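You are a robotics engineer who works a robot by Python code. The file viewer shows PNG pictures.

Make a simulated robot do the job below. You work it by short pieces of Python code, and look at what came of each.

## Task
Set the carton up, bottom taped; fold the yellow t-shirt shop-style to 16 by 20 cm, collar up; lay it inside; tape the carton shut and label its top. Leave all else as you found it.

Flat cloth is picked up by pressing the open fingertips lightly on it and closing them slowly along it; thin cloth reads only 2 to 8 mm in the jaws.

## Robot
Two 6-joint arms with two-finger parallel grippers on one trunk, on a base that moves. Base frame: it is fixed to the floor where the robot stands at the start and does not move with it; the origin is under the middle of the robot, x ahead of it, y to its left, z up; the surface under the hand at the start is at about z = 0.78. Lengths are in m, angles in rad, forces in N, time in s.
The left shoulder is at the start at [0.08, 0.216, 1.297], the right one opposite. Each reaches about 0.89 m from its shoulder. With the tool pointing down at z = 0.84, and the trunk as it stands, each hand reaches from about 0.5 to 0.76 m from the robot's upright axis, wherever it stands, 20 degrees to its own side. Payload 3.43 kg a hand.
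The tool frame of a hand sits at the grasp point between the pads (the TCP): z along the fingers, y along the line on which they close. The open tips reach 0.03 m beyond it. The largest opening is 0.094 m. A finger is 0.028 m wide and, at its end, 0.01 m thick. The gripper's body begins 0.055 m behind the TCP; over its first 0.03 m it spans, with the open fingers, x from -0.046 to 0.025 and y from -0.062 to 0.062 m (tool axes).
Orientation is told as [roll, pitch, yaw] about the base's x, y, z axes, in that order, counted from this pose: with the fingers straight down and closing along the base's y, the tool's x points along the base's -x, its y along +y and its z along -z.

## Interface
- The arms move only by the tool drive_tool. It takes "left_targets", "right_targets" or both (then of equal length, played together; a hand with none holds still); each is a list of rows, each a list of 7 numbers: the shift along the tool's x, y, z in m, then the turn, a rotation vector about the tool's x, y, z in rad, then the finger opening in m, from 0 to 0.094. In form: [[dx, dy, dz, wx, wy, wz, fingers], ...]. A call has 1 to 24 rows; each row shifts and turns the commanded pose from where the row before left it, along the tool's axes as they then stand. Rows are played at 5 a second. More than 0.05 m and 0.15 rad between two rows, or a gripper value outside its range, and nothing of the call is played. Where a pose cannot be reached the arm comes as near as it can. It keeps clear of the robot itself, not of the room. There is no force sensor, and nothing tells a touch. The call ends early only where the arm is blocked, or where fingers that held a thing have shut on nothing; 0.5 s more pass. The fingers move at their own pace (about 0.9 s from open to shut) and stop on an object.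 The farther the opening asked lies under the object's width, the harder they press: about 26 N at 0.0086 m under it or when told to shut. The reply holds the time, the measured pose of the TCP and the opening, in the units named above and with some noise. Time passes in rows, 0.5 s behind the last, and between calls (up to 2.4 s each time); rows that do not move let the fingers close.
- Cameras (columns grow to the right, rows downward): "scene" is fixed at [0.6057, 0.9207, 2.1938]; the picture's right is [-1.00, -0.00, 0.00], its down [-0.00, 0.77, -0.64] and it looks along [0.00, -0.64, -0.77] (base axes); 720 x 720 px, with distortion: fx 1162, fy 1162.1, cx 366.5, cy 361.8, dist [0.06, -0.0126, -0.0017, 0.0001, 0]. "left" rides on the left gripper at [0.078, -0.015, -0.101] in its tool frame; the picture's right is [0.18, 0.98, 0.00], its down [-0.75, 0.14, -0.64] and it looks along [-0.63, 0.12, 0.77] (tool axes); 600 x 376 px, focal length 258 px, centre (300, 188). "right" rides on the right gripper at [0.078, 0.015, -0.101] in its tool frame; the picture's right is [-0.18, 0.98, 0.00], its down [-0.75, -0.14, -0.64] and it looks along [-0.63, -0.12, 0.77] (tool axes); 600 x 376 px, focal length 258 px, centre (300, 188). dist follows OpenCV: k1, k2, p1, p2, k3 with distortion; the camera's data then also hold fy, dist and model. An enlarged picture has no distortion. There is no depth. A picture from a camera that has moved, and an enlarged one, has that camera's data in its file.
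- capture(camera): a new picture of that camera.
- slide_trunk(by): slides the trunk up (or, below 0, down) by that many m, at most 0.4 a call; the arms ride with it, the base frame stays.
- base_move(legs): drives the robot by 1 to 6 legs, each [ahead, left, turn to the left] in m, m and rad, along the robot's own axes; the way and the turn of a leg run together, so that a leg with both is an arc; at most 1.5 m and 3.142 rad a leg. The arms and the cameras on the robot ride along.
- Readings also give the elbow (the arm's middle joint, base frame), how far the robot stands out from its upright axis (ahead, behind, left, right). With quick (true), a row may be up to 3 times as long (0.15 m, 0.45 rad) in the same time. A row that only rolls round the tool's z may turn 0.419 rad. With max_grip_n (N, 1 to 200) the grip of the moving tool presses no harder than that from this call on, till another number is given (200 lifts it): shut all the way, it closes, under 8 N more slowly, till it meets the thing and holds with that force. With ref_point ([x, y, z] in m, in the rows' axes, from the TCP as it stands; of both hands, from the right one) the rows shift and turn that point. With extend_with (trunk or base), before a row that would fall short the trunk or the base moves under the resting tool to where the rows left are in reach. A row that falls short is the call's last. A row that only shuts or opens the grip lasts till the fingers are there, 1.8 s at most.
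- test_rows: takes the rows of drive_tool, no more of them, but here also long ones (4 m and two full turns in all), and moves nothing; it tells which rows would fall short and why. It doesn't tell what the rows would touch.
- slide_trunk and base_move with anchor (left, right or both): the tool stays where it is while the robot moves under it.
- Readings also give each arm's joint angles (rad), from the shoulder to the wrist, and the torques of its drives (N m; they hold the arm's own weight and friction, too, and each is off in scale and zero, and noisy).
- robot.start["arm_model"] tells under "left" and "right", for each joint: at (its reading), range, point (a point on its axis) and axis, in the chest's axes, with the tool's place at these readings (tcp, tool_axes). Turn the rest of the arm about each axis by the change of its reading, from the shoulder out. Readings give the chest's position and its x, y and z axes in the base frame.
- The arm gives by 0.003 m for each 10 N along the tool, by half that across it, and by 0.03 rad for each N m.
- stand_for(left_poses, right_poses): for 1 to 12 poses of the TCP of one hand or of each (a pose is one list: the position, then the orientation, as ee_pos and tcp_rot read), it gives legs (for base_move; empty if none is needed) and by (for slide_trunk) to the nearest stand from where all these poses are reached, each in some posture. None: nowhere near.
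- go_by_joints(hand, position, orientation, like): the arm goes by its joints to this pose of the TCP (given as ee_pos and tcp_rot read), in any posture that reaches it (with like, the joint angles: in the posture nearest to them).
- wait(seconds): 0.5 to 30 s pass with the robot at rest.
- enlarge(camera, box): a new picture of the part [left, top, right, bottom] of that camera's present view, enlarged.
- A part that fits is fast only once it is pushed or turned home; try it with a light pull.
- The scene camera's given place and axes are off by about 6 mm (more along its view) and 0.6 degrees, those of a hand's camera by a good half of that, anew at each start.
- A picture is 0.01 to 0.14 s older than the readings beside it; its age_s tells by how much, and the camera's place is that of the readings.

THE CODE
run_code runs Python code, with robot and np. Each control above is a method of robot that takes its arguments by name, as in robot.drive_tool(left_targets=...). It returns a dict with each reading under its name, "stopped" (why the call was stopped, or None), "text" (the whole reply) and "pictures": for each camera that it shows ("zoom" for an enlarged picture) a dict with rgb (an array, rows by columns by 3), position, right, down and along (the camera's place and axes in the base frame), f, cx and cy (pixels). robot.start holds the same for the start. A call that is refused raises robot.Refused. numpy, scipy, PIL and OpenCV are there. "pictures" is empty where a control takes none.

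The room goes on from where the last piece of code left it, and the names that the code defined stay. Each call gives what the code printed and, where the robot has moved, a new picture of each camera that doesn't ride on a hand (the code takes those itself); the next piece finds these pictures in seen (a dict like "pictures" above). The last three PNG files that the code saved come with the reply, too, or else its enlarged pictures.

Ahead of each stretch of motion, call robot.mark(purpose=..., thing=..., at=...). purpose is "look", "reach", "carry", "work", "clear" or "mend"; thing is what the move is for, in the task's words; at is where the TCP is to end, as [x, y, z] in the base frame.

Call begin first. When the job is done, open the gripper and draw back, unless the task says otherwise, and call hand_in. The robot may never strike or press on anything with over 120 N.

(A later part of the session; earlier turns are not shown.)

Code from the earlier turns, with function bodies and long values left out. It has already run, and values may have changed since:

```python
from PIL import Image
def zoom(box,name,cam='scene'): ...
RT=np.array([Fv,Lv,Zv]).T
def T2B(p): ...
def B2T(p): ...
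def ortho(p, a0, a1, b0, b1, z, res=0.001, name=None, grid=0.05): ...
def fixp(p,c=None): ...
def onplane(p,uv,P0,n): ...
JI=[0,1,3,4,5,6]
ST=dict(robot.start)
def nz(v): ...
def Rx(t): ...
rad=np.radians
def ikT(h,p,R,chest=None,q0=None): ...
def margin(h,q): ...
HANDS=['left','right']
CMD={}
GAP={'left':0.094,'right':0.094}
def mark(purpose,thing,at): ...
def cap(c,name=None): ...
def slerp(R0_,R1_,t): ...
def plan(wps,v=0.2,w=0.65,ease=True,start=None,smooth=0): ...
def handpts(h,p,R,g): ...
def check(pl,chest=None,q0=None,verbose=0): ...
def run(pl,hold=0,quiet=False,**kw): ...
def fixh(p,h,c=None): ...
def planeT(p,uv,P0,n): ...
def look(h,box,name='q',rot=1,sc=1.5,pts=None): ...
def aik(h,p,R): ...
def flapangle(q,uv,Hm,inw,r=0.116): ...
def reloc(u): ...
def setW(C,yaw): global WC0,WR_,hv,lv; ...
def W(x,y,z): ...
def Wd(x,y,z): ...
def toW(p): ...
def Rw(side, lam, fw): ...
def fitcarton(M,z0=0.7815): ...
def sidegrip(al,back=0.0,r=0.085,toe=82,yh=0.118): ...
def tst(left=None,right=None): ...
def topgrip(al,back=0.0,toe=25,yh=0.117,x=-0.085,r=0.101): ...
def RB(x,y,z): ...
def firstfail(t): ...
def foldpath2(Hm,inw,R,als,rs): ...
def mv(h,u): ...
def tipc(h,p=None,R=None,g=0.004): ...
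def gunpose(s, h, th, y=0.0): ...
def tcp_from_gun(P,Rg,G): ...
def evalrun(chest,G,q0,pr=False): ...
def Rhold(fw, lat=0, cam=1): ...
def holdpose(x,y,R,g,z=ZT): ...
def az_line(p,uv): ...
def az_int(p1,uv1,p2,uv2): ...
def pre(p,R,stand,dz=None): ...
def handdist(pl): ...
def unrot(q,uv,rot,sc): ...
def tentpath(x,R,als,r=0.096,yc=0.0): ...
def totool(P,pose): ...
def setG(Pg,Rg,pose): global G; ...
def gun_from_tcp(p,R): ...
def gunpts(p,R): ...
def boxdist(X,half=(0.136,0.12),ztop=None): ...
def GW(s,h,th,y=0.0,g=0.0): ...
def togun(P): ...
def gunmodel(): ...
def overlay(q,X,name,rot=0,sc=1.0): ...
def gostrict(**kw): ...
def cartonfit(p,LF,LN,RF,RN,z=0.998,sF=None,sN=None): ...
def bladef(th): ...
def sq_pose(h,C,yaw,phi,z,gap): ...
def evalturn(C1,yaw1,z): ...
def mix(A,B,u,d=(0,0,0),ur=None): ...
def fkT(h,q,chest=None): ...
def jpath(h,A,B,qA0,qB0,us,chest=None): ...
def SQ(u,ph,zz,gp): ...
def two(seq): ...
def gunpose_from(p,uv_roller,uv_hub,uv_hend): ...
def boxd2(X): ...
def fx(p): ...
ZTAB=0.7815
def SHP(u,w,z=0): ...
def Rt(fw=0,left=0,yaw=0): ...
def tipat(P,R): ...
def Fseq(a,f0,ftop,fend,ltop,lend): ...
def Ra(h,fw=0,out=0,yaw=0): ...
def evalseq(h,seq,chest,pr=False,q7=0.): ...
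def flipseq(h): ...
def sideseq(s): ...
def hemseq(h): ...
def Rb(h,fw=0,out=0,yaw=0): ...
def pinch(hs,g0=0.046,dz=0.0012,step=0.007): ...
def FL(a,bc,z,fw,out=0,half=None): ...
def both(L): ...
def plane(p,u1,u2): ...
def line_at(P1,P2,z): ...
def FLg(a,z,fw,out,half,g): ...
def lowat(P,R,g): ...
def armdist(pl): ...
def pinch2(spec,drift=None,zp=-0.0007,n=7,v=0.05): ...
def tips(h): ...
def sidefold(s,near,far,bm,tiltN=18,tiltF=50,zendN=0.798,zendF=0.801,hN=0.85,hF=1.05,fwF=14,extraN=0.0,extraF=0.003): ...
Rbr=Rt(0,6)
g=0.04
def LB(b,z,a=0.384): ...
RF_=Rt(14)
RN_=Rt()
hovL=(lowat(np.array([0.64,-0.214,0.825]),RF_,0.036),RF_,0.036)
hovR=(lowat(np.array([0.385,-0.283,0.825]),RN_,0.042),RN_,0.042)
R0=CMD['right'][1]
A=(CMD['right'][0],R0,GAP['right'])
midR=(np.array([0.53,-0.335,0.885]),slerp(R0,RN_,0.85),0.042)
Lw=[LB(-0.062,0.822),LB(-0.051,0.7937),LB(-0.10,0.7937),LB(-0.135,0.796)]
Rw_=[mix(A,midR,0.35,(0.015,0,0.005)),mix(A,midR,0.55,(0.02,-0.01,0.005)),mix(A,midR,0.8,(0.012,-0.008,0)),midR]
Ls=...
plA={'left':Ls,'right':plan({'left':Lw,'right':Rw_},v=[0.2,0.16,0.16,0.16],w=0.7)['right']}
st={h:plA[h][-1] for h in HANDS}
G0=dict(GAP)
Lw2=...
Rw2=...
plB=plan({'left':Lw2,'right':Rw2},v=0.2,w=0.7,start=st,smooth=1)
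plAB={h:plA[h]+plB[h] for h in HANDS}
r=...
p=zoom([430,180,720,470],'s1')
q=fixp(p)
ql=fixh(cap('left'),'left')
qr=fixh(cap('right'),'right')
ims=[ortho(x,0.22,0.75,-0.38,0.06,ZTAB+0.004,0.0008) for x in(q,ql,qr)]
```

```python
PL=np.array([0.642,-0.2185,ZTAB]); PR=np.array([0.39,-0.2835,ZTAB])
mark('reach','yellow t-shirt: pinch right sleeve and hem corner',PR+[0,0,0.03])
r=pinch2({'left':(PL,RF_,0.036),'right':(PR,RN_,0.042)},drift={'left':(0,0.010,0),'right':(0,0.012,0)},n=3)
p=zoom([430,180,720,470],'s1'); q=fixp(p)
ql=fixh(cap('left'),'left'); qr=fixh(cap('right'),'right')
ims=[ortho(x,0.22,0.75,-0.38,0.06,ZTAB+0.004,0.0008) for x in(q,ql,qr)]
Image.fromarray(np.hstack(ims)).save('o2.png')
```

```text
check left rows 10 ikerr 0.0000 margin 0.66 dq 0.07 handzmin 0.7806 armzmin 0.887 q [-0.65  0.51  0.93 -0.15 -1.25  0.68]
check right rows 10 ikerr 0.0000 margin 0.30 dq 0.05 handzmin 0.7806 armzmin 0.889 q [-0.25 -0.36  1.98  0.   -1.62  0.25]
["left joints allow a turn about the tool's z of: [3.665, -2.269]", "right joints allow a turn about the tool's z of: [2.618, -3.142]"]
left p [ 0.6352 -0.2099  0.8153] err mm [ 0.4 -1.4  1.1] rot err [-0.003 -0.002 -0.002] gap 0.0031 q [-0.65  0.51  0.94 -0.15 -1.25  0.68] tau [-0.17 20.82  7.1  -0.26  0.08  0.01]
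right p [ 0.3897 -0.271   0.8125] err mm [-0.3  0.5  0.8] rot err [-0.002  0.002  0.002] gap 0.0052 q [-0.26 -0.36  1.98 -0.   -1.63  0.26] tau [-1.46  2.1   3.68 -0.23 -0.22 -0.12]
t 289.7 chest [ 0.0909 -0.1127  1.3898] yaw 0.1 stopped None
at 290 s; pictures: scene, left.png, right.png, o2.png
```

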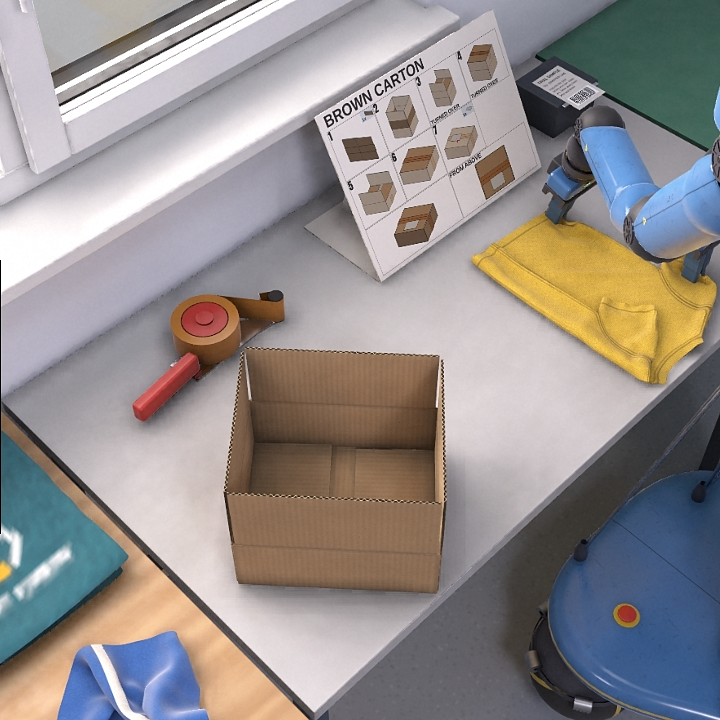

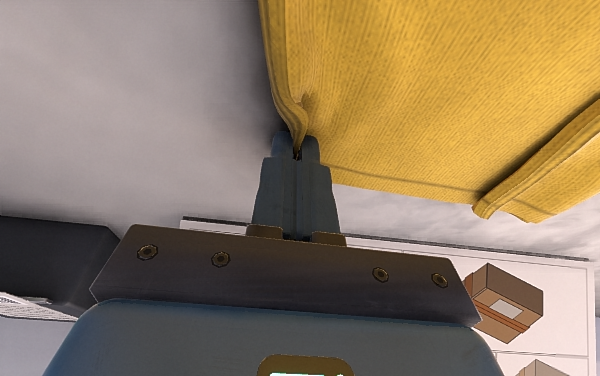

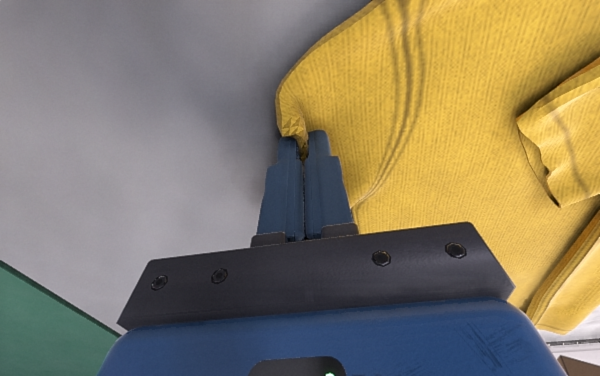

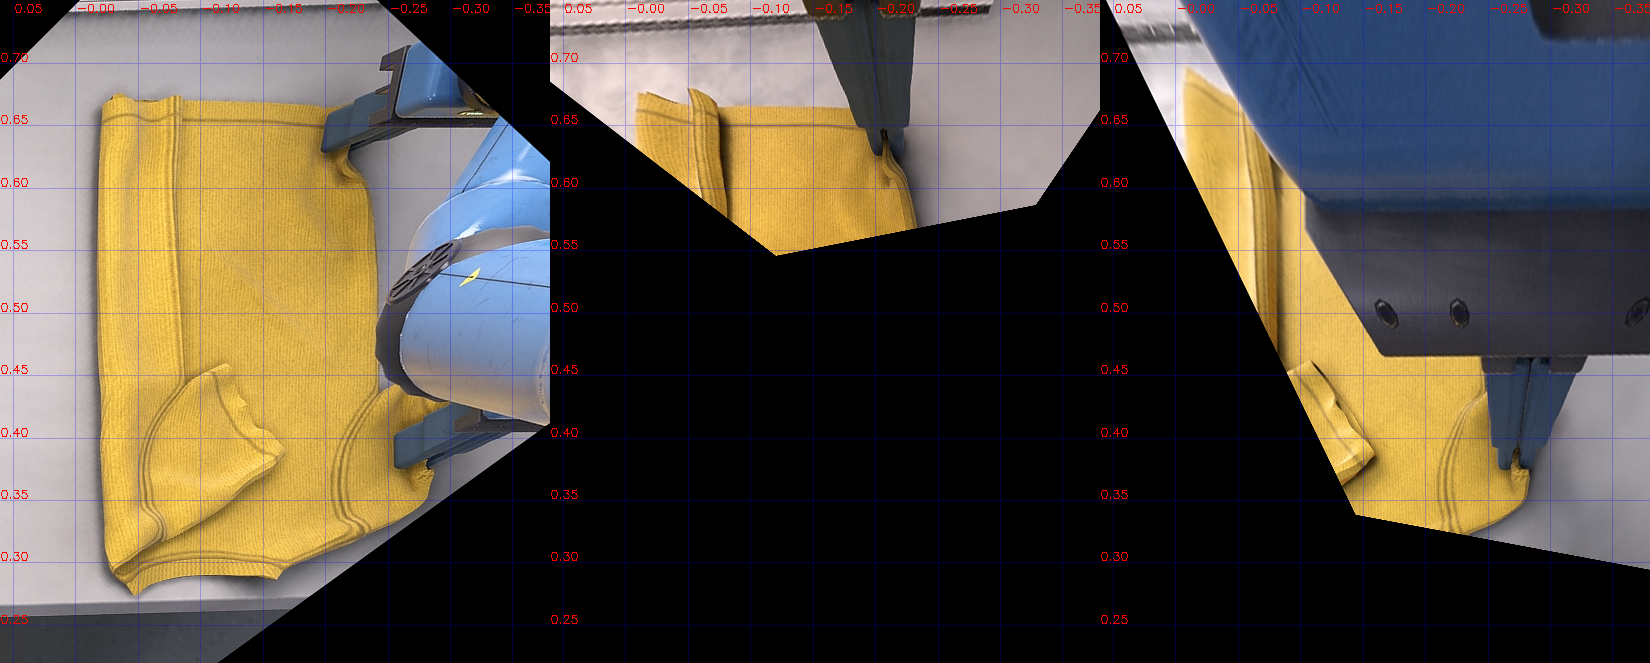

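```python
for tl in (9,18,28,36):
    WP=sidefold(-1,'right','left',-0.1806,tiltN=tl,zendN=0.803,zendF=0.801)
    pl=plan(WP,v=0.14,w=0.6); print(tl); c=check(pl); print(armdist(pl))
for h in HANDS:
    for x in WP[h]: print(h,np.round(x[0]+0.03*x[1][:,2],3))
```

```text
9
check right rows 11 ikerr 0.0000 margin 0.15 dq 0.13 handzmin 0.7940 armzmin 0.902 q [-0.9  -0.01  1.72 -0.1  -1.83  0.88]
check left rows 11 ikerr 0.0000 margin 0.75 dq 0.15 handzmin 0.7865 armzmin 0.851 q [-0.19  0.23  1.15  0.9  -1.06 -0.04]
[0.08  0.087 0.088 0.082 0.071 0.061 0.05  0.039 0.035 0.03  0.027]
18
check right rows 11 ikerr 0.0000 margin 0.06 dq 0.15 handzmin 0.7940 armzmin 0.903 q [-0.96  0.07  1.61 -0.19 -1.93  0.91]
check left rows 11 ikerr 0.0000 margin 0.75 dq 0.15 handzmin 0.7865 armzmin 0.851 q [-0.19  0.23  1.15  0.9  -1.06 -0.04]
[ 0.08   0.087  0.086  0.077  0.065  0.053  0.041  0.031  0.013 -0.004 -0.01 ]
28
check right rows 11 ikerr 0.0092 margin 0.00 dq 0.18 handzmin 0.7940 armzmin 0.893 q [-1.01  0.16  1.44 -0.28 -2.01  0.94]
check left rows 11 ikerr 0.0000 margin 0.75 dq 0.15 handzmin 0.7866 armzmin 0.851 q [-0.19  0.23  1.15  0.9  -1.06 -0.04]
[ 0.079  0.087  0.084  0.072  0.059  0.046  0.029  0.005 -0.02  -0.042 -0.05 ]
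36
check right rows 11 ikerr 0.0300 margin 0.00 dq 0.21 handzmin 0.7941 armzmin 0.882 q [-1.04  0.24  1.28 -0.34 -2.01  0.97]
check left rows 11 ikerr 0.0000 margin 0.75 dq 0.15 handzmin 0.7866 armzmin 0.851 q [-0.19  0.23  1.15  0.9  -1.06 -0.04]
[ 0.079  0.084  0.079  0.069  0.053  0.034  0.008 -0.019 -0.047 -0.068 -0.069]
left [ 0.642 -0.205  0.8  ]
left [ 0.642 -0.196  0.814]
left [ 0.642 -0.179  0.822]
left [ 0.642 -0.163  0.82 ]
left [ 0.642 -0.153  0.811]
left [ 0.642 -0.15   0.801]
right [ 0.39  -0.263  0.817]
right [ 0.39  -0.233  0.852]
right [ 0.39  -0.181  0.87 ]
right [ 0.39  -0.128  0.86 ]
right [ 0.39  -0.098  0.833]
right [ 0.39  -0.09   0.803]
at 290 s; pictures: none, as the robot has not moved
```

```python
def closest(A,B):
    from scipy.spatial.distance import cdist
    S={}
    for h,(p,R,g) in (('left',A),('right',B)):
        q,e,J=ikT(h,p,R,None,np.array(ST[h+'_joint angles']))
        arm=np.array([J[2]+(J[4]-J[2])*t for t in np.linspace(0,1,12)]+[J[4]+(p-J[4])*t for t in(0.25,0.5)])
        S[h]=(np.vstack([arm,handpts(h,p,R,g)]),np.r_[np.full(len(arm),0.045),np.zeros(len(handpts(h,p,R,g)))],J,e,margin(h,q))
    D=cdist(S['left'][0],S['right'][0])-S['left'][1][:,None]-S['right'][1][None,:]; i,j=np.unravel_index(D.argmin(),D.shape)
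    return round(D.min(),3),i,np.round(S['left'][0][i],2),j,np.round(S['right'][0][j],2),'Lelb',np.round(S['left'][2][2],2),'Lwr',np.round(S['left'][2][4],2),'Rwr',np.round(S['right'][2][4],2),'m',round(S['right'][4],2),round(S['right'][3],4)
A=WP['left'][-1]
for fw in (0,10,20):
  for tl in (0,9):
    for b in(-0.09,-0.05):
        R=Rx(-rad(tl))@Rt(fw); print(fw,tl,b,closest(A,(tipat([0.39,b,0.803],R),R,0.03)))
```

```text
0 0 -0.09 (np.float64(0.056), np.int64(7), array([0.48, 0.05, 0.98]), np.int64(33), array([ 0.44, -0.04,  0.94]), 'Lelb', array([0.29, 0.08, 1.05]), 'Lwr', array([0.59, 0.02, 0.95]), 'Rwr', array([ 0.39, -0.09,  1.04]), 'm', np.float64(0.28), np.float64(0.0))
0 0 -0.05 (np.float64(0.021), np.int64(5), array([0.42, 0.06, 1.  ]), np.int64(12), array([ 0.39, -0.05,  0.99]), 'Lelb', array([0.29, 0.08, 1.05]), 'Lwr', array([0.59, 0.02, 0.95]), 'Rwr', array([ 0.39, -0.05,  1.04]), 'm', np.float64(0.29), np.float64(0.0))
0 9 -0.09 (np.float64(0.027), np.int64(4), array([0.39, 0.06, 1.01]), np.int64(11), array([ 0.39, -0.05,  1.04]), 'Lelb', array([0.29, 0.08, 1.05]), 'Lwr', array([0.59, 0.02, 0.95]), 'Rwr', array([ 0.39, -0.05,  1.04]), 'm', np.float64(0.17), np.float64(0.0))
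0 9 -0.05 (np.float64(-0.012), np.int64(4), array([0.39, 0.06, 1.01]), np.int64(11), array([ 0.39, -0.01,  1.04]), 'Lelb', array([0.29, 0.08, 1.05]), 'Lwr', array([0.59, 0.02, 0.95]), 'Rwr', array([ 0.39, -0.01,  1.04]), 'm', np.float64(0.18), np.float64(0.0))
10 0 -0.09 (np.float64(0.061), np.int64(6), array([0.45, 0.05, 0.99]), np.int64(33), array([ 0.41, -0.04,  0.95]), 'Lelb', array([0.29, 0.08, 1.05]), 'Lwr', array([0.59, 0.02, 0.95]), 'Rwr', array([ 0.35, -0.09,  1.03]), 'm', np.float64(0.4), np.float64(0.0))
10 0 -0.05 (np.float64(0.028), np.int64(3), array([0.37, 0.07, 1.02]), np.int64(11), array([ 0.35, -0.05,  1.03]), 'Lelb', array([0.29, 0.08, 1.05]), 'Lwr', array([0.59, 0.02, 0.95]), 'Rwr', array([ 0.35, -0.05,  1.03]), 'm', np.float64(0.39), np.float64(0.0))
10 9 -0.09 (np.float64(0.032), np.int64(3), array([0.37, 0.07, 1.02]), np.int64(11), array([ 0.35, -0.05,  1.03]), 'Lelb', array([0.29, 0.08, 1.05]), 'Lwr', array([0.59, 0.02, 0.95]), 'Rwr', array([ 0.35, -0.05,  1.03]), 'm', np.float64(0.27), np.float64(0.0))
10 9 -0.05 (np.float64(-0.007), np.int64(3), array([0.37, 0.07, 1.02]), np.int64(11), array([ 0.35, -0.01,  1.03]), 'Lelb', array([0.29, 0.08, 1.05]), 'Lwr', array([0.59, 0.02, 0.95]), 'Rwr', array([ 0.35, -0.01,  1.03]), 'm', np.float64(0.26), np.float64(0.0))
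20 0 -0.09 (np.float64(0.068), np.int64(5), array([0.42, 0.06, 1.  ]), np.int64(33), array([ 0.39, -0.04,  0.95]), 'Lelb', array([0.29, 0.08, 1.05]), 'Lwr', array([0.59, 0.02, 0.95]), 'Rwr', array([ 0.31, -0.09,  1.02]), 'm', np.float64(0.51), np.float64(0.0))
20 0 -0.05 (np.float64(0.035), np.int64(2), array([0.34, 0.07, 1.03]), np.int64(11), array([ 0.31, -0.05,  1.02]), 'Lelb', array([0.29, 0.08, 1.05]), 'Lwr', array([0.59, 0.02, 0.95]), 'Rwr', array([ 0.31, -0.05,  1.02]), 'm', np.float64(0.49), np.float64(0.0))
20 9 -0.09 (np.float64(0.04), np.int64(2), array([0.34, 0.07, 1.03]), np.int64(11), array([ 0.31, -0.06,  1.02]), 'Lelb', array([0.29, 0.08, 1.05]), 'Lwr', array([0.59, 0.02, 0.95]), 'Rwr', array([ 0.31, -0.06,  1.02]), 'm', np.float64(0.37), np.float64(0.0))
20 9 -0.05 (np.float64(0.002), np.int64(2), array([0.34, 0.07, 1.03]), np.int64(11), array([ 0.31, -0.02,  1.02]), 'Lelb', array([0.29, 0.08, 1.05]), 'Lwr', array([0.59, 0.02, 0.95]), 'Rwr', array([ 0.31, -0.02,  1.02]), 'm', np.float64(0.35), np.float64(0.0))
at 290 s; pictures: none, as the robot has not moved
```

```python
WP=sidefold(-1,'right','left',-0.1806,tiltN=0,zendN=0.804,zendF=0.801)
pl=plan(WP,v=0.13,w=0.6); c=check(pl); print(armdist(pl))
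assert max(x[1] for x in c.values())<0.002
mark('work','yellow t-shirt: fold the right side in',WP['right'][-1][0])
r=run(pl)
p=zoom([430,180,720,470],'s1'); q=fixp(p)
ql=fixh(cap('left'),'left'); qr=fixh(cap('right'),'right')
ims=[ortho(x,0.22,0.75,-0.30,0.06,ZTAB+0.004,0.0008) for x in(q,ql,qr)]
Image.fromarray(np.hstack(ims)).save('o2.png')
```

```text
check right rows 12 ikerr 0.0000 margin 0.24 dq 0.10 handzmin 0.7928 armzmin 0.901 q [-0.83 -0.09  1.82  0.   -1.73  0.83]
check left rows 12 ikerr 0.0000 margin 0.75 dq 0.14 handzmin 0.7860 armzmin 0.851 q [-0.19  0.23  1.15  0.9  -1.06 -0.04]
[0.079 0.086 0.086 0.089 0.083 0.075 0.066 0.057 0.051 0.047 0.052 0.055]
["left joints allow a turn about the tool's z of: [2.967, -2.967]", "right joints allow a turn about the tool's z of: [2.094, -3.84]"]
left p [ 0.6359 -0.129   0.8205] err mm [ 1.1 -1.6  0.8] rot err [-0.001  0.001  0.003] gap 0.0029 q [-0.19  0.23  1.15  0.9  -1.06 -0.03] tau [-0.78 16.65  6.79  0.8   0.18  0.08]
right p [ 0.3898 -0.0894  0.8339] err mm [-0.2  0.3 -0.1] rot err [ 0.003 -0.    -0.001] gap 0.0047 q [-0.83 -0.09  1.82  0.   -1.73  0.83] tau [-1.13  6.83  4.74 -0.22 -0.29 -0.06]
t 292.5 chest [ 0.0914 -0.113   1.3898] yaw 0.1 stopped None
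at 292 s; pictures: scene, left.png, right.png, o2.png
```

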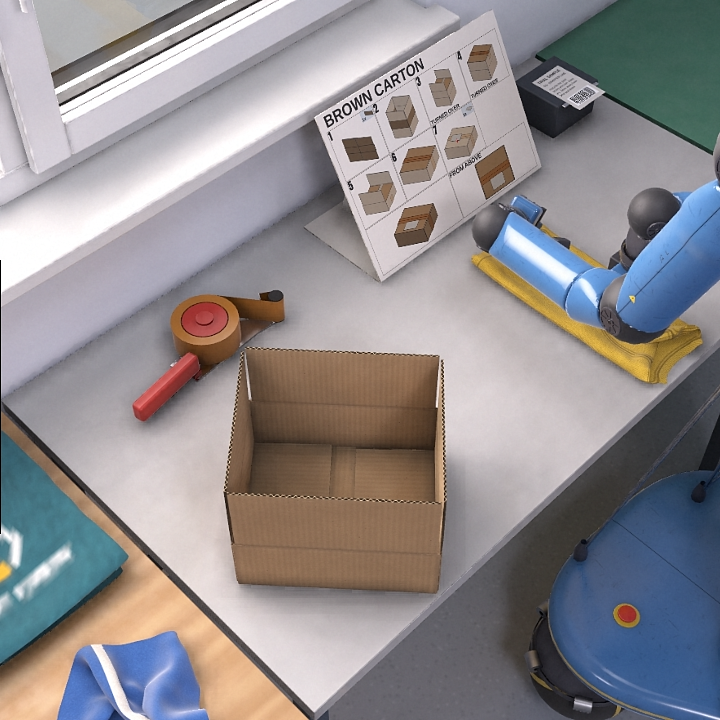

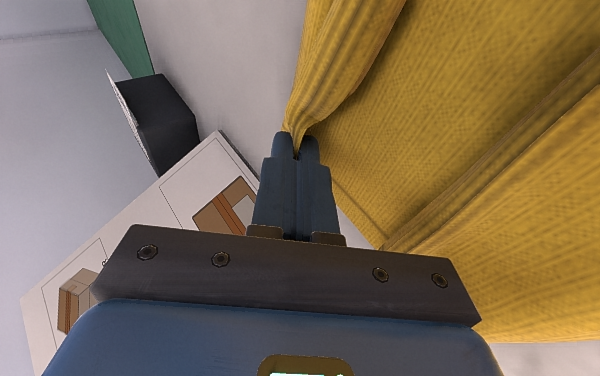

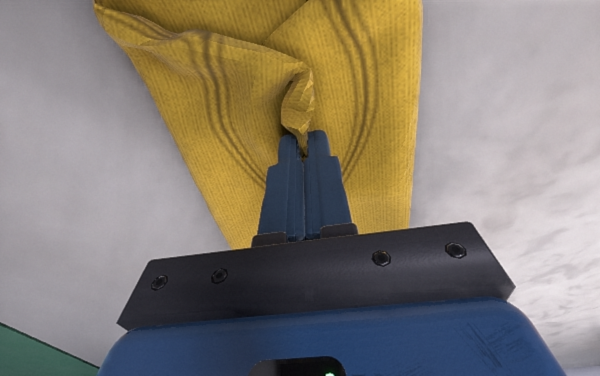

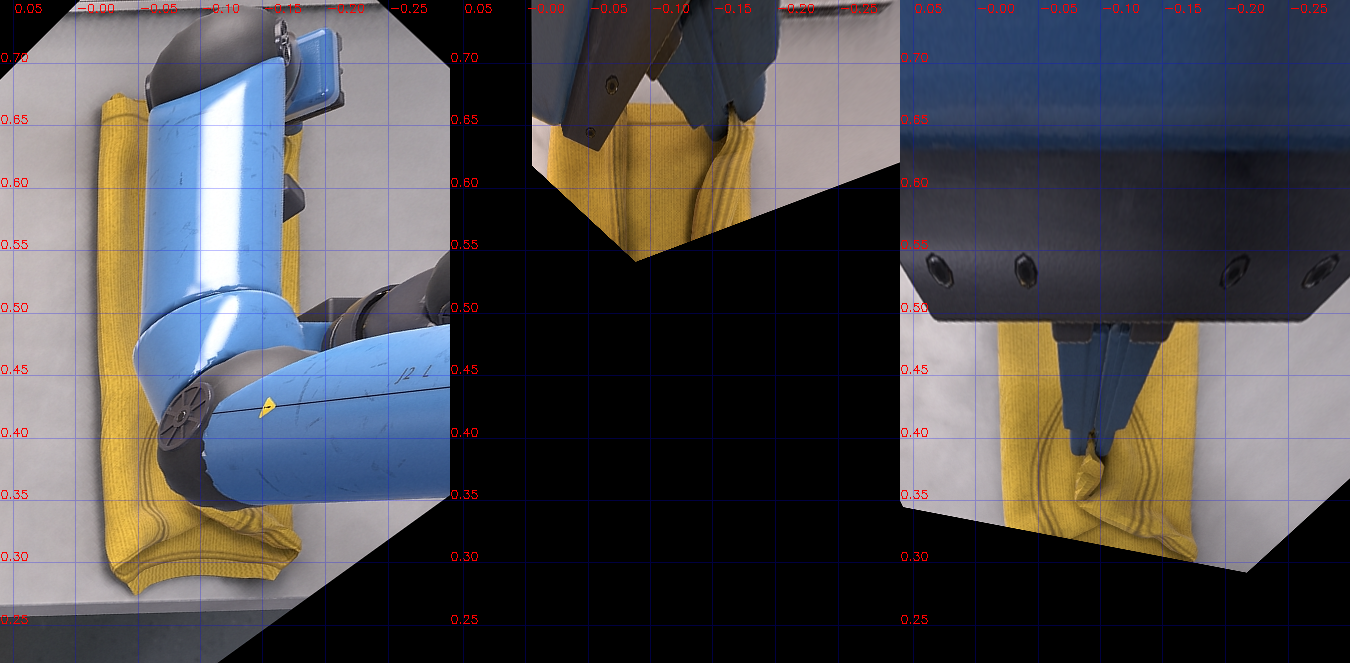

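```python
def pairinfo(A,B,chest=None,q0=None):
    from scipy.spatial.distance import cdist
    S={}
    for h,(p,R,g) in (('left',A),('right',B)):
        q,e,J=ikT(h,p,R,chest,np.array(ST[h+'_joint angles']) if q0 is None else q0[h])
        arm=np.array([J[2]+(J[4]-J[2])*t for t in np.linspace(0,1,12)]+[J[4]+(p-J[4])*t for t in(0.25,0.5)])
        H=handpts(h,p,R,g)
        S[h]=(np.vstack([arm,H]),np.r_[np.full(len(arm),0.045),np.zeros(len(H))],J,e,margin(h,q),q)
    D=cdist(S['left'][0],S['right'][0])-S['left'][1][:,None]-S['right'][1][None,:]
    return 'd %.3f'%D.min()+''.join(' |%s e%.3f m%.2f q%s elb%s amin %.2f'%(h[0],S[h][3],S[h][4],np.round(S[h][5][JI],2),np.round(S[h][2][2],2),S[h][0][12:,0].min()) for h in HANDS)
bc=-0.098
for a,z,fws in((0.298,ZTAB,(0,6,12)),(0.47,0.95,(0,-15)),(0.635,0.81,(0,-20,-35,-45))):
    for fw in fws:
        P={h:(tipat([a,bc+s*0.06,z],Ra(h,fw,8)),Ra(h,fw,8),0.04) for h,s in(('left',1),('right',-1))}
        print(a,fw,pairinfo(P['left'],P['right']))
```

```text
0.298 0 d 0.053 |l e0.000 m0.49 q[-0.71 -0.53  2.08  0.11 -1.46 -0.87] elb[0.06 0.2  1.06] amin 0.25 |r e0.000 m0.52 q[-0.83 -0.47  2.04  0.09 -1.47 -0.75] elb[ 0.08 -0.42  1.05] amin 0.25
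0.298 6 d 0.053 |l e0.000 m0.47 q[-0.81 -0.58  2.1   0.02 -1.35 -0.77] elb[0.06 0.22 1.07] amin 0.23 |r e0.000 m0.50 q[-0.93 -0.51  2.06  0.   -1.38 -0.65] elb[ 0.08 -0.45  1.06] amin 0.23
0.298 12 d 0.053 |l e0.000 m0.46 q[-0.94 -0.62  2.1  -0.09 -1.25 -0.63] elb[0.07 0.25 1.07] amin 0.22 |r e0.000 m0.50 q[-1.05 -0.55  2.07 -0.11 -1.3  -0.51] elb[ 0.09 -0.46  1.06] amin 0.22
0.47 0 d 0.053 |l e0.050 m0.00 q[-0.35  0.01  2.19  0.16 -2.01 -1.14] elb[0.21 0.09 1.03] amin 0.42 |r e0.045 m0.00 q[-0.43  0.03  2.16  0.15 -2.01 -1.06] elb[ 0.22 -0.31  1.03] amin 0.42
0.47 -15 d 0.053 |l e0.130 m0.00 q[-0.28  0.15  2.02  0.3  -2.01 -1.08] elb[0.26 0.08 1.04] amin 0.44 |r e0.118 m0.00 q[-0.36  0.18  1.98  0.31 -2.01 -1.  ] elb[ 0.26 -0.29  1.04] amin 0.44
0.635 0 d 0.053 |l e0.000 m0.41 q[-0.23  0.35  1.28  0.14 -1.6  -1.34] elb[0.32 0.07 1.06] amin 0.58 |r e0.000 m0.43 q[-0.29  0.37  1.25  0.13 -1.58 -1.28] elb[ 0.33 -0.28  1.07] amin 0.58
0.635 -20 d 0.053 |l e0.000 m0.31 q[-0.2   0.65  0.73  0.21 -1.7  -1.36] elb[0.42 0.05 1.12] amin 0.61 |r e0.000 m0.35 q[-0.25  0.69  0.67  0.22 -1.66 -1.31] elb[ 0.42 -0.27  1.13] amin 0.61
0.635 -35 d 0.053 |l e0.038 m0.14 q[-0.18  0.92  0.17  0.23 -1.65 -1.4 ] elb[0.45 0.05 1.16] amin 0.61 |r e0.042 m0.28 q[-0.23  0.85  0.33  0.26 -1.73 -1.33] elb[ 0.49 -0.26  1.22] amin 0.61
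0.635 -45 d 0.053 |l e0.075 m0.05 q[-0.17  0.96  0.09  0.24 -1.76 -1.4 ] elb[0.46 0.05 1.17] amin 0.61 |r e0.077 m0.15 q[-0.21  0.91  0.19  0.28 -1.78 -1.34] elb[ 0.44 -0.27  1.16] amin 0.61
at 292 s; pictures: none, as the robot has not moved
```

```python
pL,RL=CMD['left']; pR,RR=CMD['right']
up=RL[:,1]*np.sign(RL[2,1]); print(up)
gL,gR=0.022,0.03
L1=pL+up*0.010
Lrel=[(pL+up*0.006,RL,gL),(L1+[0,0.002,0],RL,gL),(L1+[0,0.006,0.0005],RL,gL),(L1+[0,0.022,0.002],RL,gL),(L1+[0,0.042,0.008],RL,gL),(L1+[-0.003,0.066,0.022],RL,gL)]
Rrel=[(pR+[0,0.002,0],RR,gR),(pR+[0,0.006,0],RR,gR),(pR+[0,0.015,-0.0005],RR,gR),(pR+[0,0.031,-0.0005],RR,gR),(pR+[0,0.048,0.001],RR,gR),(pR+[0,0.060,0.010],RR,gR)]
plA={'left':Lrel,'right':Rrel}
RsL,RsR=Ra('left',3,8),Ra('right',3,8)
hovL=(lowat(np.array([0.30,-0.040,0.835]),RsL,0.046),RsL,0.046)
hovR=(lowat(np.array([0.31,-0.158,0.835]),RsR,0.046),RsR,0.046)
st={h:plA[h][-1] for h in HANDS}
G0=dict(GAP); GAP['left'],GAP['right']=gL,gR
Lw2=[mix(st['left'],hovL,0.08,(0,0.03,0.025),0.15),mix(st['left'],hovL,0.45,(0,0.065,0.025),0.55),mix(st['left'],hovL,0.85,(0,0.035,0.015),0.9),hovL]
Rw2=[mix(st['right'],hovR,0.15,(0,0.01,0.025),0.1),mix(st['right'],hovR,0.65,(0,-0.012,0.02),0.55),mix(st['right'],hovR,0.95,(0,-0.012,0.012),0.9),hovR]
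plB=plan({'left':Lw2,'right':Rw2},v=0.21,w=0.7,start=st,smooth=1)
GAP.update(G0)
plAB={h:plA[h]+plB[h] for h in HANDS}
c=check(plAB); print(armdist(plAB))
```

```text
[-0.     -0.6428  0.766 ]
check left rows 21 ikerr 0.0000 margin 0.21 dq 0.20 handzmin 0.7873 armzmin 0.856 q [-0.76 -0.55  2.27  0.07 -1.58 -0.81]
check right rows 21 ikerr 0.0001 margin 0.18 dq 0.14 handzmin 0.8035 armzmin 0.911 q [-0.83 -0.47  2.22  0.06 -1.61 -0.74]
[0.052 0.05  0.045 0.039 0.034 0.034 0.042 0.052 0.061 0.073 0.086 0.101 0.116 0.128 0.114 0.101 0.092 0.089 0.077 0.062 0.052]
at 292 s; pictures: none, as the robot has not moved
```

```python
mark('clear','yellow t-shirt: let go of the right side',Rrel[-1][0])
r=run(plA,quiet=True)
if not r['stopped']:
    mark('reach','yellow t-shirt: both shoulders',hovR[0])
    r=run(plB)
p=zoom([430,180,720,470],'s1'); q=fixp(p)
ql=fixh(cap('left'),'left'); qr=fixh(cap('right'),'right')
ims=[ortho(x,0.22,0.75,-0.30,0.06,ZTAB+0.004,0.0008) for x in(q,ql,qr)]
Image.fromarray(np.hstack(ims)).save('o2.png')
```

```text
["left joints allow a turn about the tool's z of: [2.967, -2.967]", "right joints allow a turn about the tool's z of: [0.873, -3.84]"]
["left joints allow a turn about the tool's z of: [2.094, -3.665]", "right joints allow a turn about the tool's z of: [3.665, -2.269]"]
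left p [ 0.2995 -0.0363  0.8682] err mm [ 1.1 -0.5 -0. ] rot err [-0.002  0.001  0.001] gap 0.0448 q [-0.76 -0.55  2.27  0.07 -1.58 -0.82] tau [-0.74 -0.97  7.32  0.08  0.09  0.04]
right p [ 0.3084 -0.162   0.8677] err mm [-0.   0.1 -0.5] rot err [-0.001  0.001  0.002] gap 0.0457 q [-0.83 -0.47  2.22  0.06 -1.61 -0.74] tau [-1.58  1.28  4.89 -0.29 -0.16 -0.18]
t 297.7 chest [ 0.0914 -0.1127  1.3898] yaw 0.1 stopped None
at 298 s; pictures: scene, left.png, right.png, o2.png
```

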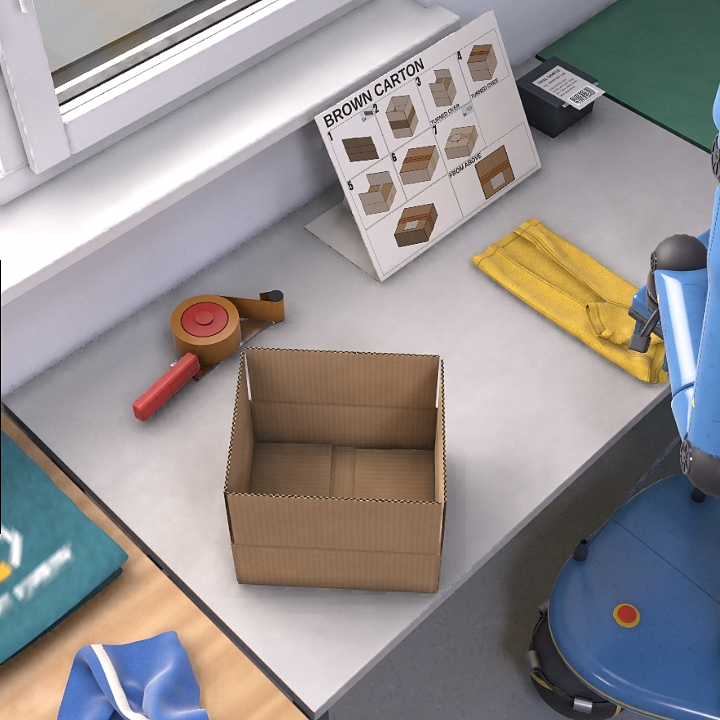

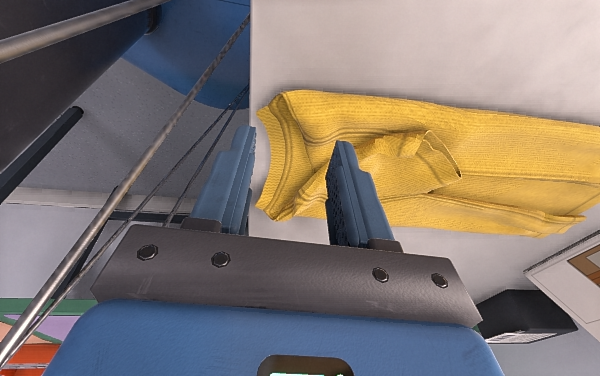

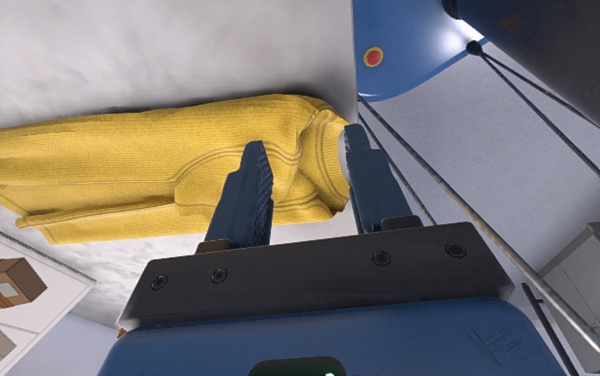

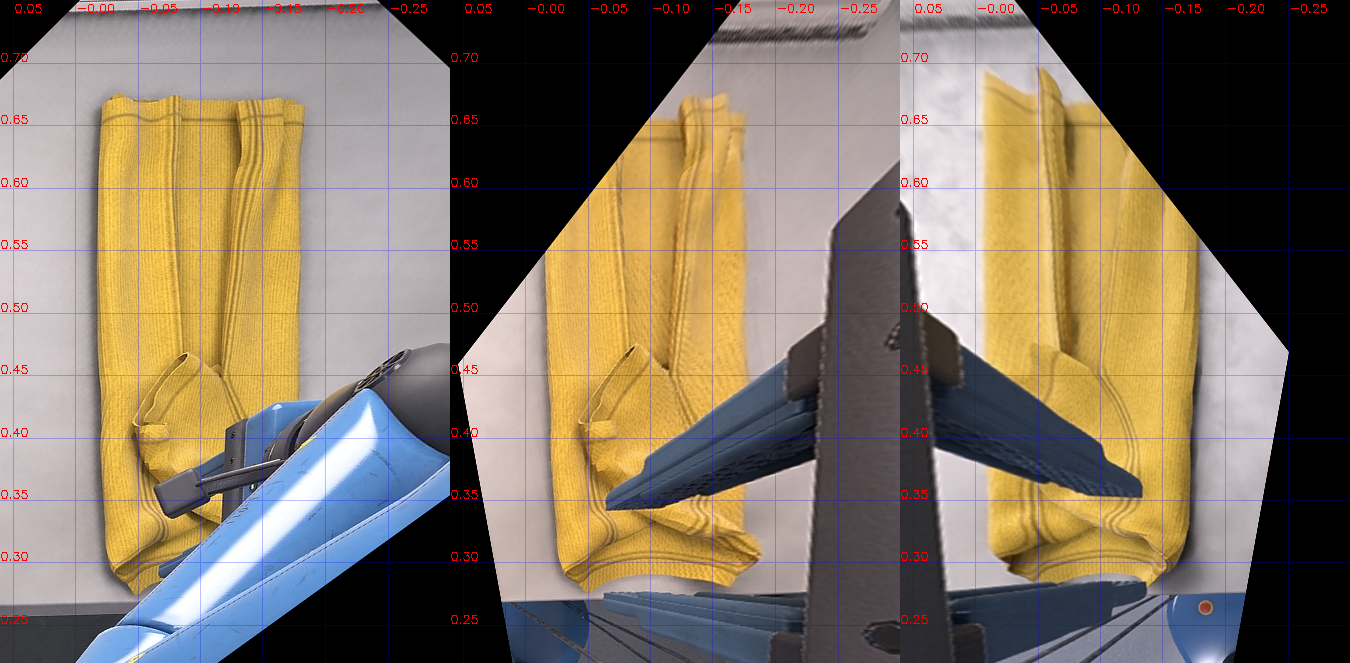

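```python
qL=look('left',[200,70,440,230],'h1',rot=0,sc=1.5)
qR=look('right',[180,75,420,235],'h2',rot=0,sc=1.5)
ims=[ortho(x,0.25,0.40,-0.21,0.01,ZTAB+0.006,0.0003,grid=0.02) for x in(qL,qR)]
Image.fromarray(np.hstack(ims)).save('o2.png')
```

```text
at 298 s; pictures: h1.png, h2.png, o2.png
```

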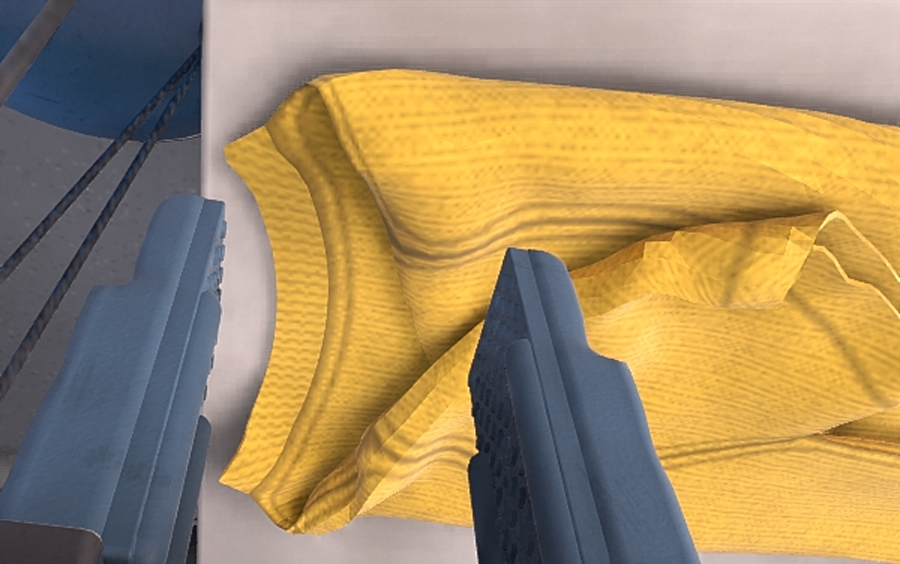

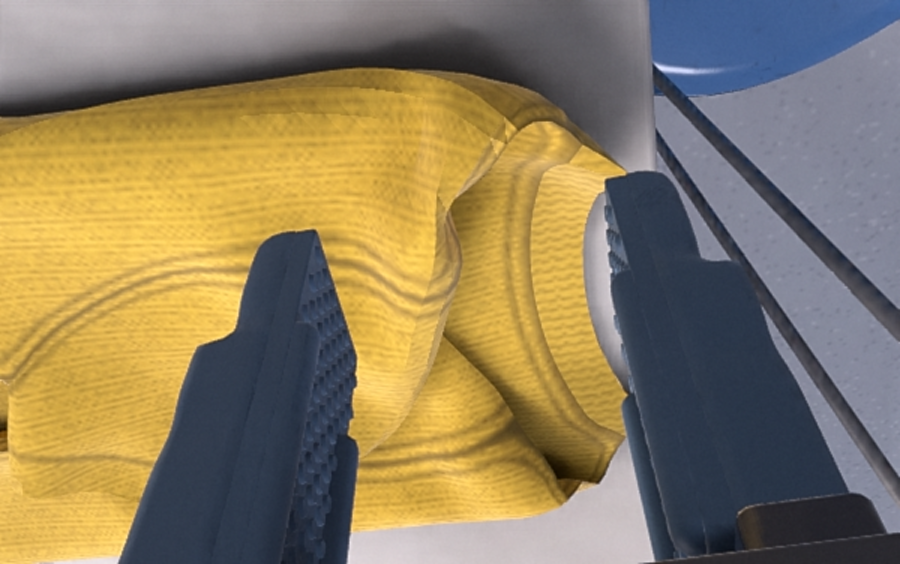

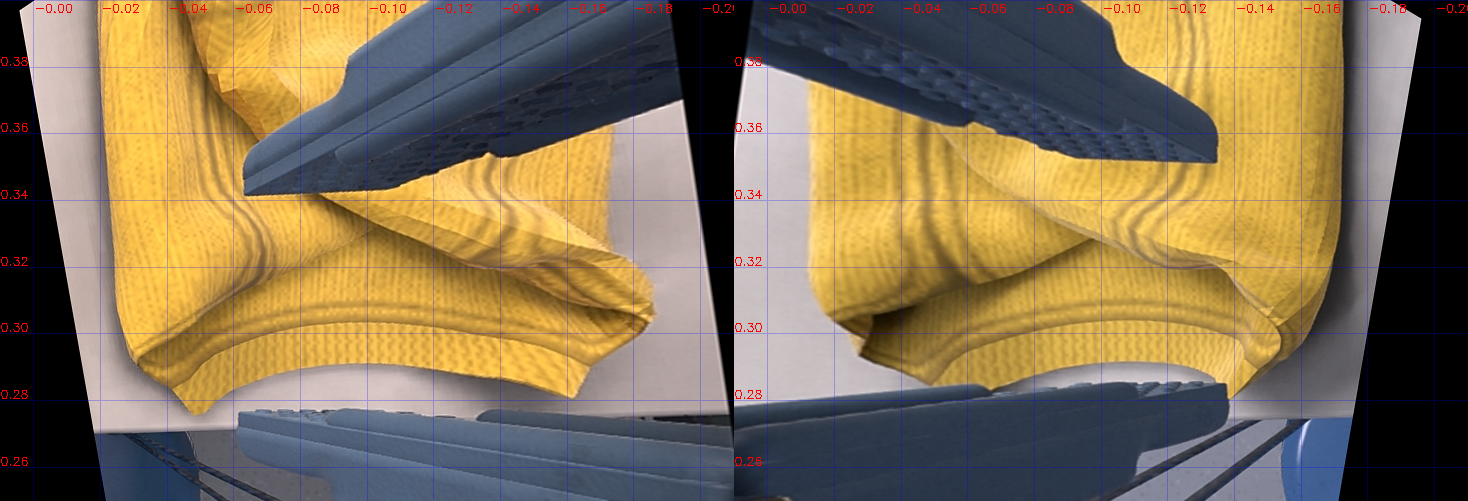

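```python
ps=fixp(cap('scene'))
BL=planeT(ps,(381,280),[0,0,ZTAB],[0,0,1]) if False else B2T(onplane(ps,(381,280),T2B([0,0,ZTAB]),np.array([0,0,1.])))
BR=B2T(onplane(ps,(541,168),T2B([0,0,ZTAB]),np.array([0,0,1.])))
BL=np.ravel(BL);BR=np.ravel(BR); e=nz(BL-BR)
TL=np.ravel(B2T(onplane(ps,(315,117),T2B(BL),RT@e))); TR=np.ravel(B2T(onplane(ps,(493,12),T2B(BR),RT@e)))
print(np.round([BL,BR,TL,TR],3))
PL=np.array([0.2995,-0.043,ZTAB]); PR=np.array([0.305,-0.151,ZTAB])
RsL,RsR=Ra('left',1,7),Ra('right',1,7)
print(pairinfo((lowat(PL,RsL,0.05),RsL,0.05),(lowat(PR,RsR,0.054),RsR,0.054)))
```

```text
[[ 0.743  0.118  0.781]
 [ 0.75  -0.296  0.781]
 [ 0.896  0.12   1.036]
 [ 0.898 -0.293  1.039]]
d 0.038 |l e0.000 m0.49 q[-0.76 -0.51  2.08  0.08 -1.47 -0.82] elb[0.06 0.2  1.06] amin 0.24 |r e0.000 m0.52 q[-0.85 -0.44  2.04  0.07 -1.49 -0.72] elb[ 0.09 -0.42  1.05] amin 0.25
at 298 s; pictures: scene.png
```

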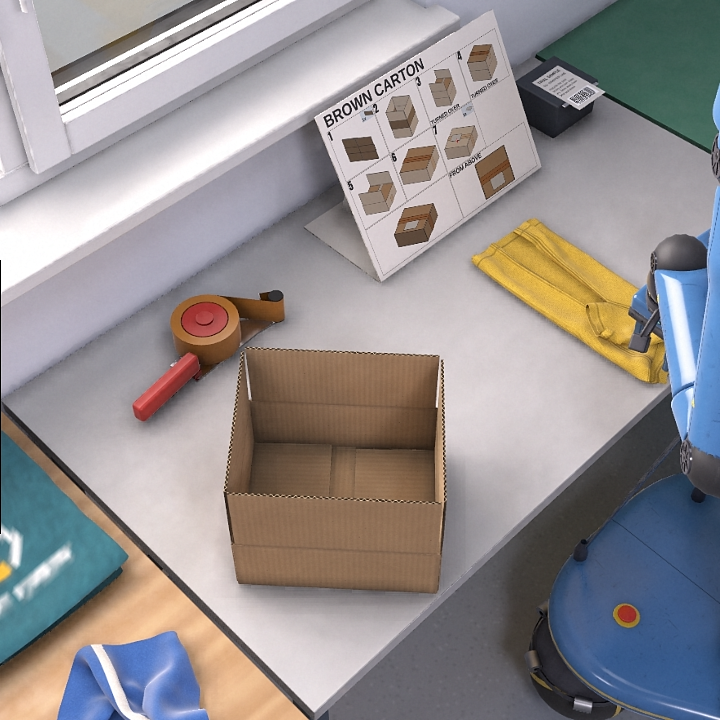

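```python
RsL,RsR=Ra('left',2,7),Ra('right',2,7)
mark('reach','yellow t-shirt: pinch both shoulders',PR+[0,0,0.03])
r=pinch2({'left':(PL,RsL,0.05),'right':(PR,RsR,0.054)},drift={'left':(0.015,0,-0.0003),'right':(0.015,0,-0.0003)},zp=-0.0004,n=4)
p=zoom([430,180,720,470],'s1'); q=fixp(p)
qL=look('left',[200,70,440,230],'h1',rot=0,sc=1.2)
qR=look('right',[180,75,420,235],'h2',rot=0,sc=1.2)
ortho(q,0.22,0.75,-0.30,0.06,ZTAB+0.004,0.0008,'o1');
```

```text
check left rows 11 ikerr 0.0000 margin 0.35 dq 0.05 handzmin 0.7808 armzmin 0.890 q [-0.71 -0.49  2.07  0.07 -1.47 -0.86]
check right rows 11 ikerr 0.0000 margin 0.39 dq 0.05 handzmin 0.7808 armzmin 0.890 q [-0.81 -0.42  2.02  0.06 -1.49 -0.76]
["left joints allow a turn about the tool's z of: [2.094, -3.84]", "right joints allow a turn about the tool's z of: [3.665, -2.094]"]
left p [ 0.314  -0.0409  0.8159] err mm [ 0.6 -1.5  1.9] rot err [-0.002  0.     0.001] gap 0.0029 q [-0.72 -0.49  2.07  0.07 -1.48 -0.86] tau [-0.1  -1.13  6.38  0.01  0.19 -0.01]
right p [ 0.3185 -0.1545  0.8151] err mm [-0.5  0.2  1. ] rot err [-0.    -0.007 -0.   ] gap 0.007 q [-0.82 -0.42  2.03  0.05 -1.49 -0.75] tau [-0.74  0.58  4.14 -0.27 -0.22 -0.17]
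t 300.2 chest [ 0.0909 -0.1127  1.3898] yaw 0.1 stopped None
at 300 s; pictures: scene, h1.png, h2.png, o1.png
```

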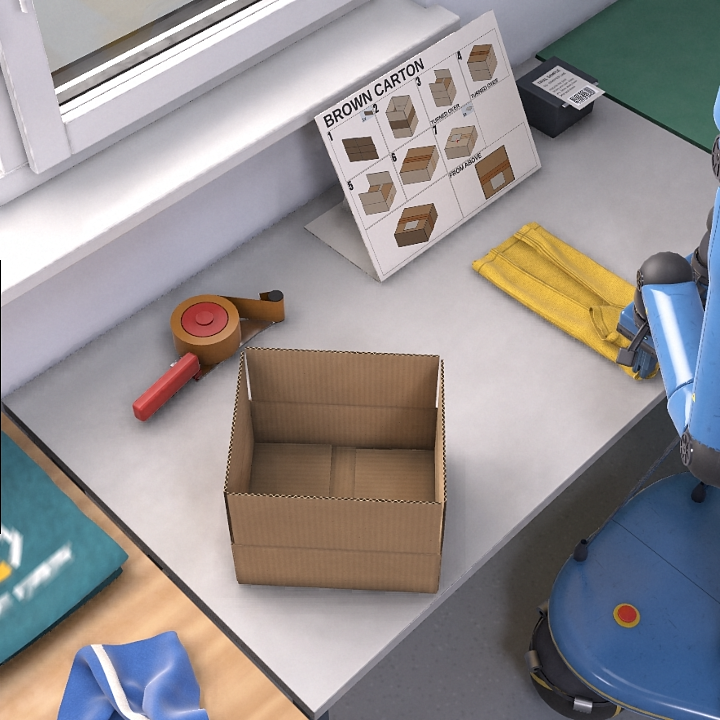

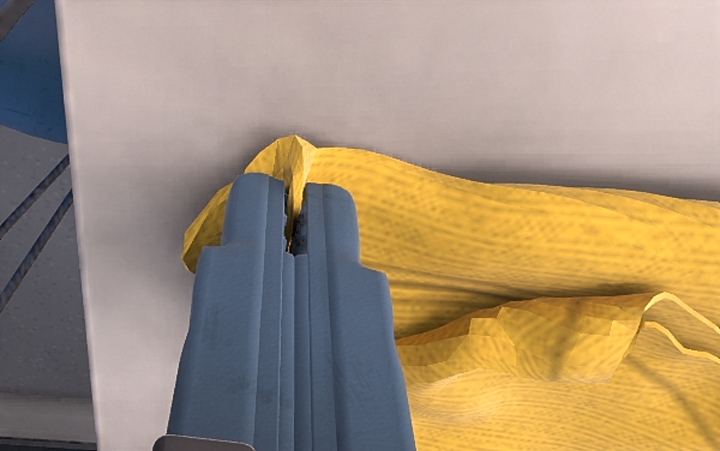

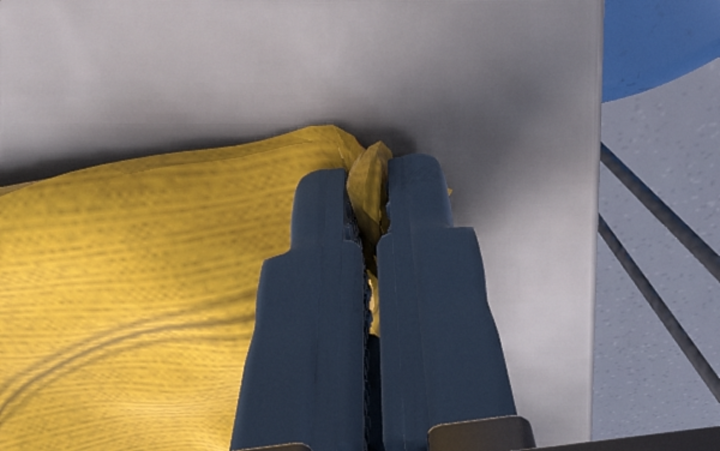

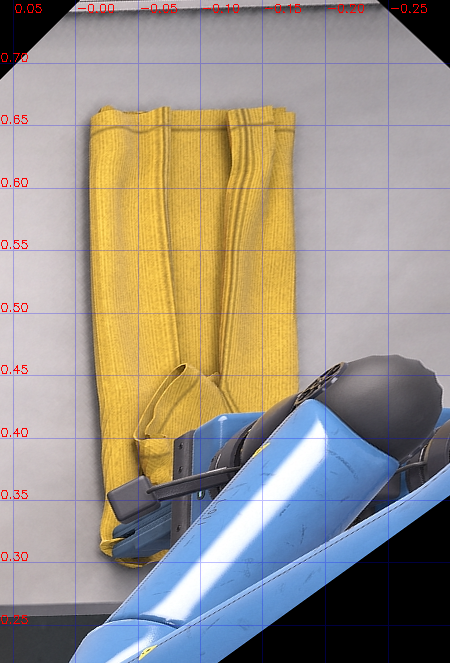

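```python
END={'left':np.array([0.639,-0.036,0.806]),'right':np.array([0.638,-0.144,0.806])}
WP={h:[] for h in HANDS}
for ph,fw in zip(rad(np.array([18,42,66,90,114,138,160,180])),[8,17,21,18,10,-3,-14,-20]):
    u=(1-np.cos(ph))/2
    for h in HANDS:
        T=tips(h); P=T+(END[h]-T)*u+np.array([0,0,0.132*np.sin(ph)]); R=Ra(h,fw,7)
        WP[h].append((tipat(P,R),R,0.0))
pl=plan(WP,v=0.16,w=0.55,smooth=1); c=check(pl,verbose=3); print(armdist(pl))
```

```text
left 0 [ 0.316 -0.039  0.833] q [-0.73 -0.51  2.13  0.04 -1.49 -0.84] e0.000 elb [0.06 0.2  1.06] wr [ 0.3  -0.01  1.04]
   left 3 [ 0.359 -0.038  0.909] q [-0.74 -0.51  2.34 -0.11 -1.52 -0.86] e0.000 elb [0.06 0.2  1.06] wr [ 0.3  -0.01  1.1 ]
   left 6 [ 0.442 -0.036  0.949] q [-0.51 -0.28  2.32 -0.05 -1.68 -1.1 ] e0.000 elb [0.11 0.14 1.03] wr [ 0.38 -0.01  1.14]
   left 9 [ 0.535 -0.034  0.947] q [-0.33  0.04  2.03  0.06 -1.86 -1.23] e0.000 elb [0.22 0.09 1.03] wr [ 0.5  -0.01  1.15]
   left 12 [ 0.615 -0.033  0.902] q [-0.23  0.38  1.43  0.16 -1.9  -1.29] e0.000 elb [0.33 0.06 1.07] wr [ 0.64 -0.01  1.1 ]
   left 15 [ 0.649 -0.032  0.834] q [-0.2   0.69  0.65  0.19 -1.66 -1.36] e0.000 elb [0.42 0.05 1.13] wr [ 0.72 -0.01  1.03]
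check left rows 16 ikerr 0.0000 margin 0.09 dq 0.28 handzmin 0.8010 armzmin 0.904 q [-0.2   0.69  0.65  0.19 -1.66 -1.36]
   right 0 [ 0.322 -0.155  0.833] q [-0.83 -0.43  2.09  0.03 -1.52 -0.74] e0.000 elb [ 0.09 -0.42  1.05] wr [ 0.31 -0.18  1.04]
   right 3 [ 0.363 -0.154  0.909] q [-0.85 -0.43  2.3  -0.15 -1.57 -0.76] e0.000 elb [ 0.09 -0.42  1.04] wr [ 0.3  -0.18  1.1 ]
   right 6 [ 0.445 -0.152  0.949] q [-0.63 -0.22  2.27 -0.09 -1.7  -0.99] e0.000 elb [ 0.14 -0.35  1.03] wr [ 0.38 -0.18  1.14]
   right 9 [ 0.536 -0.15   0.947] q [-0.44  0.08  1.98  0.04 -1.84 -1.13] e0.000 elb [ 0.23 -0.3   1.03] wr [ 0.5  -0.17  1.15]
   right 12 [ 0.615 -0.148  0.902] q [-0.32  0.41  1.38  0.17 -1.87 -1.2 ] e0.000 elb [ 0.34 -0.27  1.07] wr [ 0.64 -0.17  1.1 ]
   right 15 [ 0.648 -0.148  0.834] q [-0.28  0.75  0.53  0.21 -1.59 -1.3 ] e0.000 elb [ 0.44 -0.25  1.15] wr [ 0.72 -0.17  1.03]
check right rows 16 ikerr 0.0001 margin 0.11 dq 0.28 handzmin 0.8010 armzmin 0.904 q [-0.28  0.75  0.53  0.21 -1.59 -1.3 ]
[0.038 0.038 0.038 0.038 0.038 0.038 0.038 0.037 0.037 0.037 0.037 0.037 0.037 0.037 0.037 0.037]
at 300 s; pictures: none, as the robot has not moved
```

```python
WP={h:[] for h in HANDS}
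for ph,fw in zip(rad(np.array([18,42,66,90,114,138,160,180])),[7,15,19,17,10,-2,-11,-16]):
    u=(1-np.cos(ph))/2
    for h in HANDS:
        T=tips(h); P=T+(END[h]-T)*u+np.array([0,0,0.128*np.sin(ph)]); R=Ra(h,fw,7)
        WP[h].append((tipat(P,R),R,0.0))
pl=plan(WP,v=0.15,w=0.55,smooth=1); c=check(pl); assert max(x[1] for x in c.values())<0.002
mark('work','yellow t-shirt: fold the collar half over the hem half',WP['left'][-1][0])
r=run(pl)
p=zoom([430,180,720,470],'s1'); q=fixp(p)
ql=fixh(cap('left'),'left'); qr=fixh(cap('right'),'right')
ims=[ortho(x,0.40,0.75,-0.24,0.06,ZTAB+0.008,0.0006) for x in(q,ql,qr)]
Image.fromarray(np.hstack(ims)).save('o2.png')
```

```text
check left rows 17 ikerr 0.0001 margin 0.11 dq 0.23 handzmin 0.7998 armzmin 0.907 q [-0.21  0.6   0.83  0.18 -1.68 -1.35]
check right rows 17 ikerr 0.0001 margin 0.13 dq 0.23 handzmin 0.7999 armzmin 0.907 q [-0.28  0.65  0.75  0.2  -1.63 -1.28]
["left joints allow a turn about the tool's z of: [1.571, -4.363]", "right joints allow a turn about the tool's z of: [4.189, -1.571]"]
left p [ 0.6478 -0.0337  0.8349] err mm [ 0.6 -1.3  0.3] rot err [ 0.    -0.002 -0.   ] gap 0.0027 q [-0.21  0.6   0.83  0.18 -1.68 -1.35] tau [-0.77 22.93  7.28  0.13 -0.22 -0.01]
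right p [ 0.6454 -0.1478  0.8351] err mm [-0.8 -0.1  0.5] rot err [-0.002  0.002  0.001] gap 0.0056 q [-0.28  0.64  0.76  0.19 -1.63 -1.28] tau [-1.04 17.67  4.09 -0.21 -0.51 -0.14]
t 304.2 chest [ 0.0909 -0.1128  1.3898] yaw 0.1 stopped None
at 304 s; pictures: scene, left.png, right.png, o2.png
```

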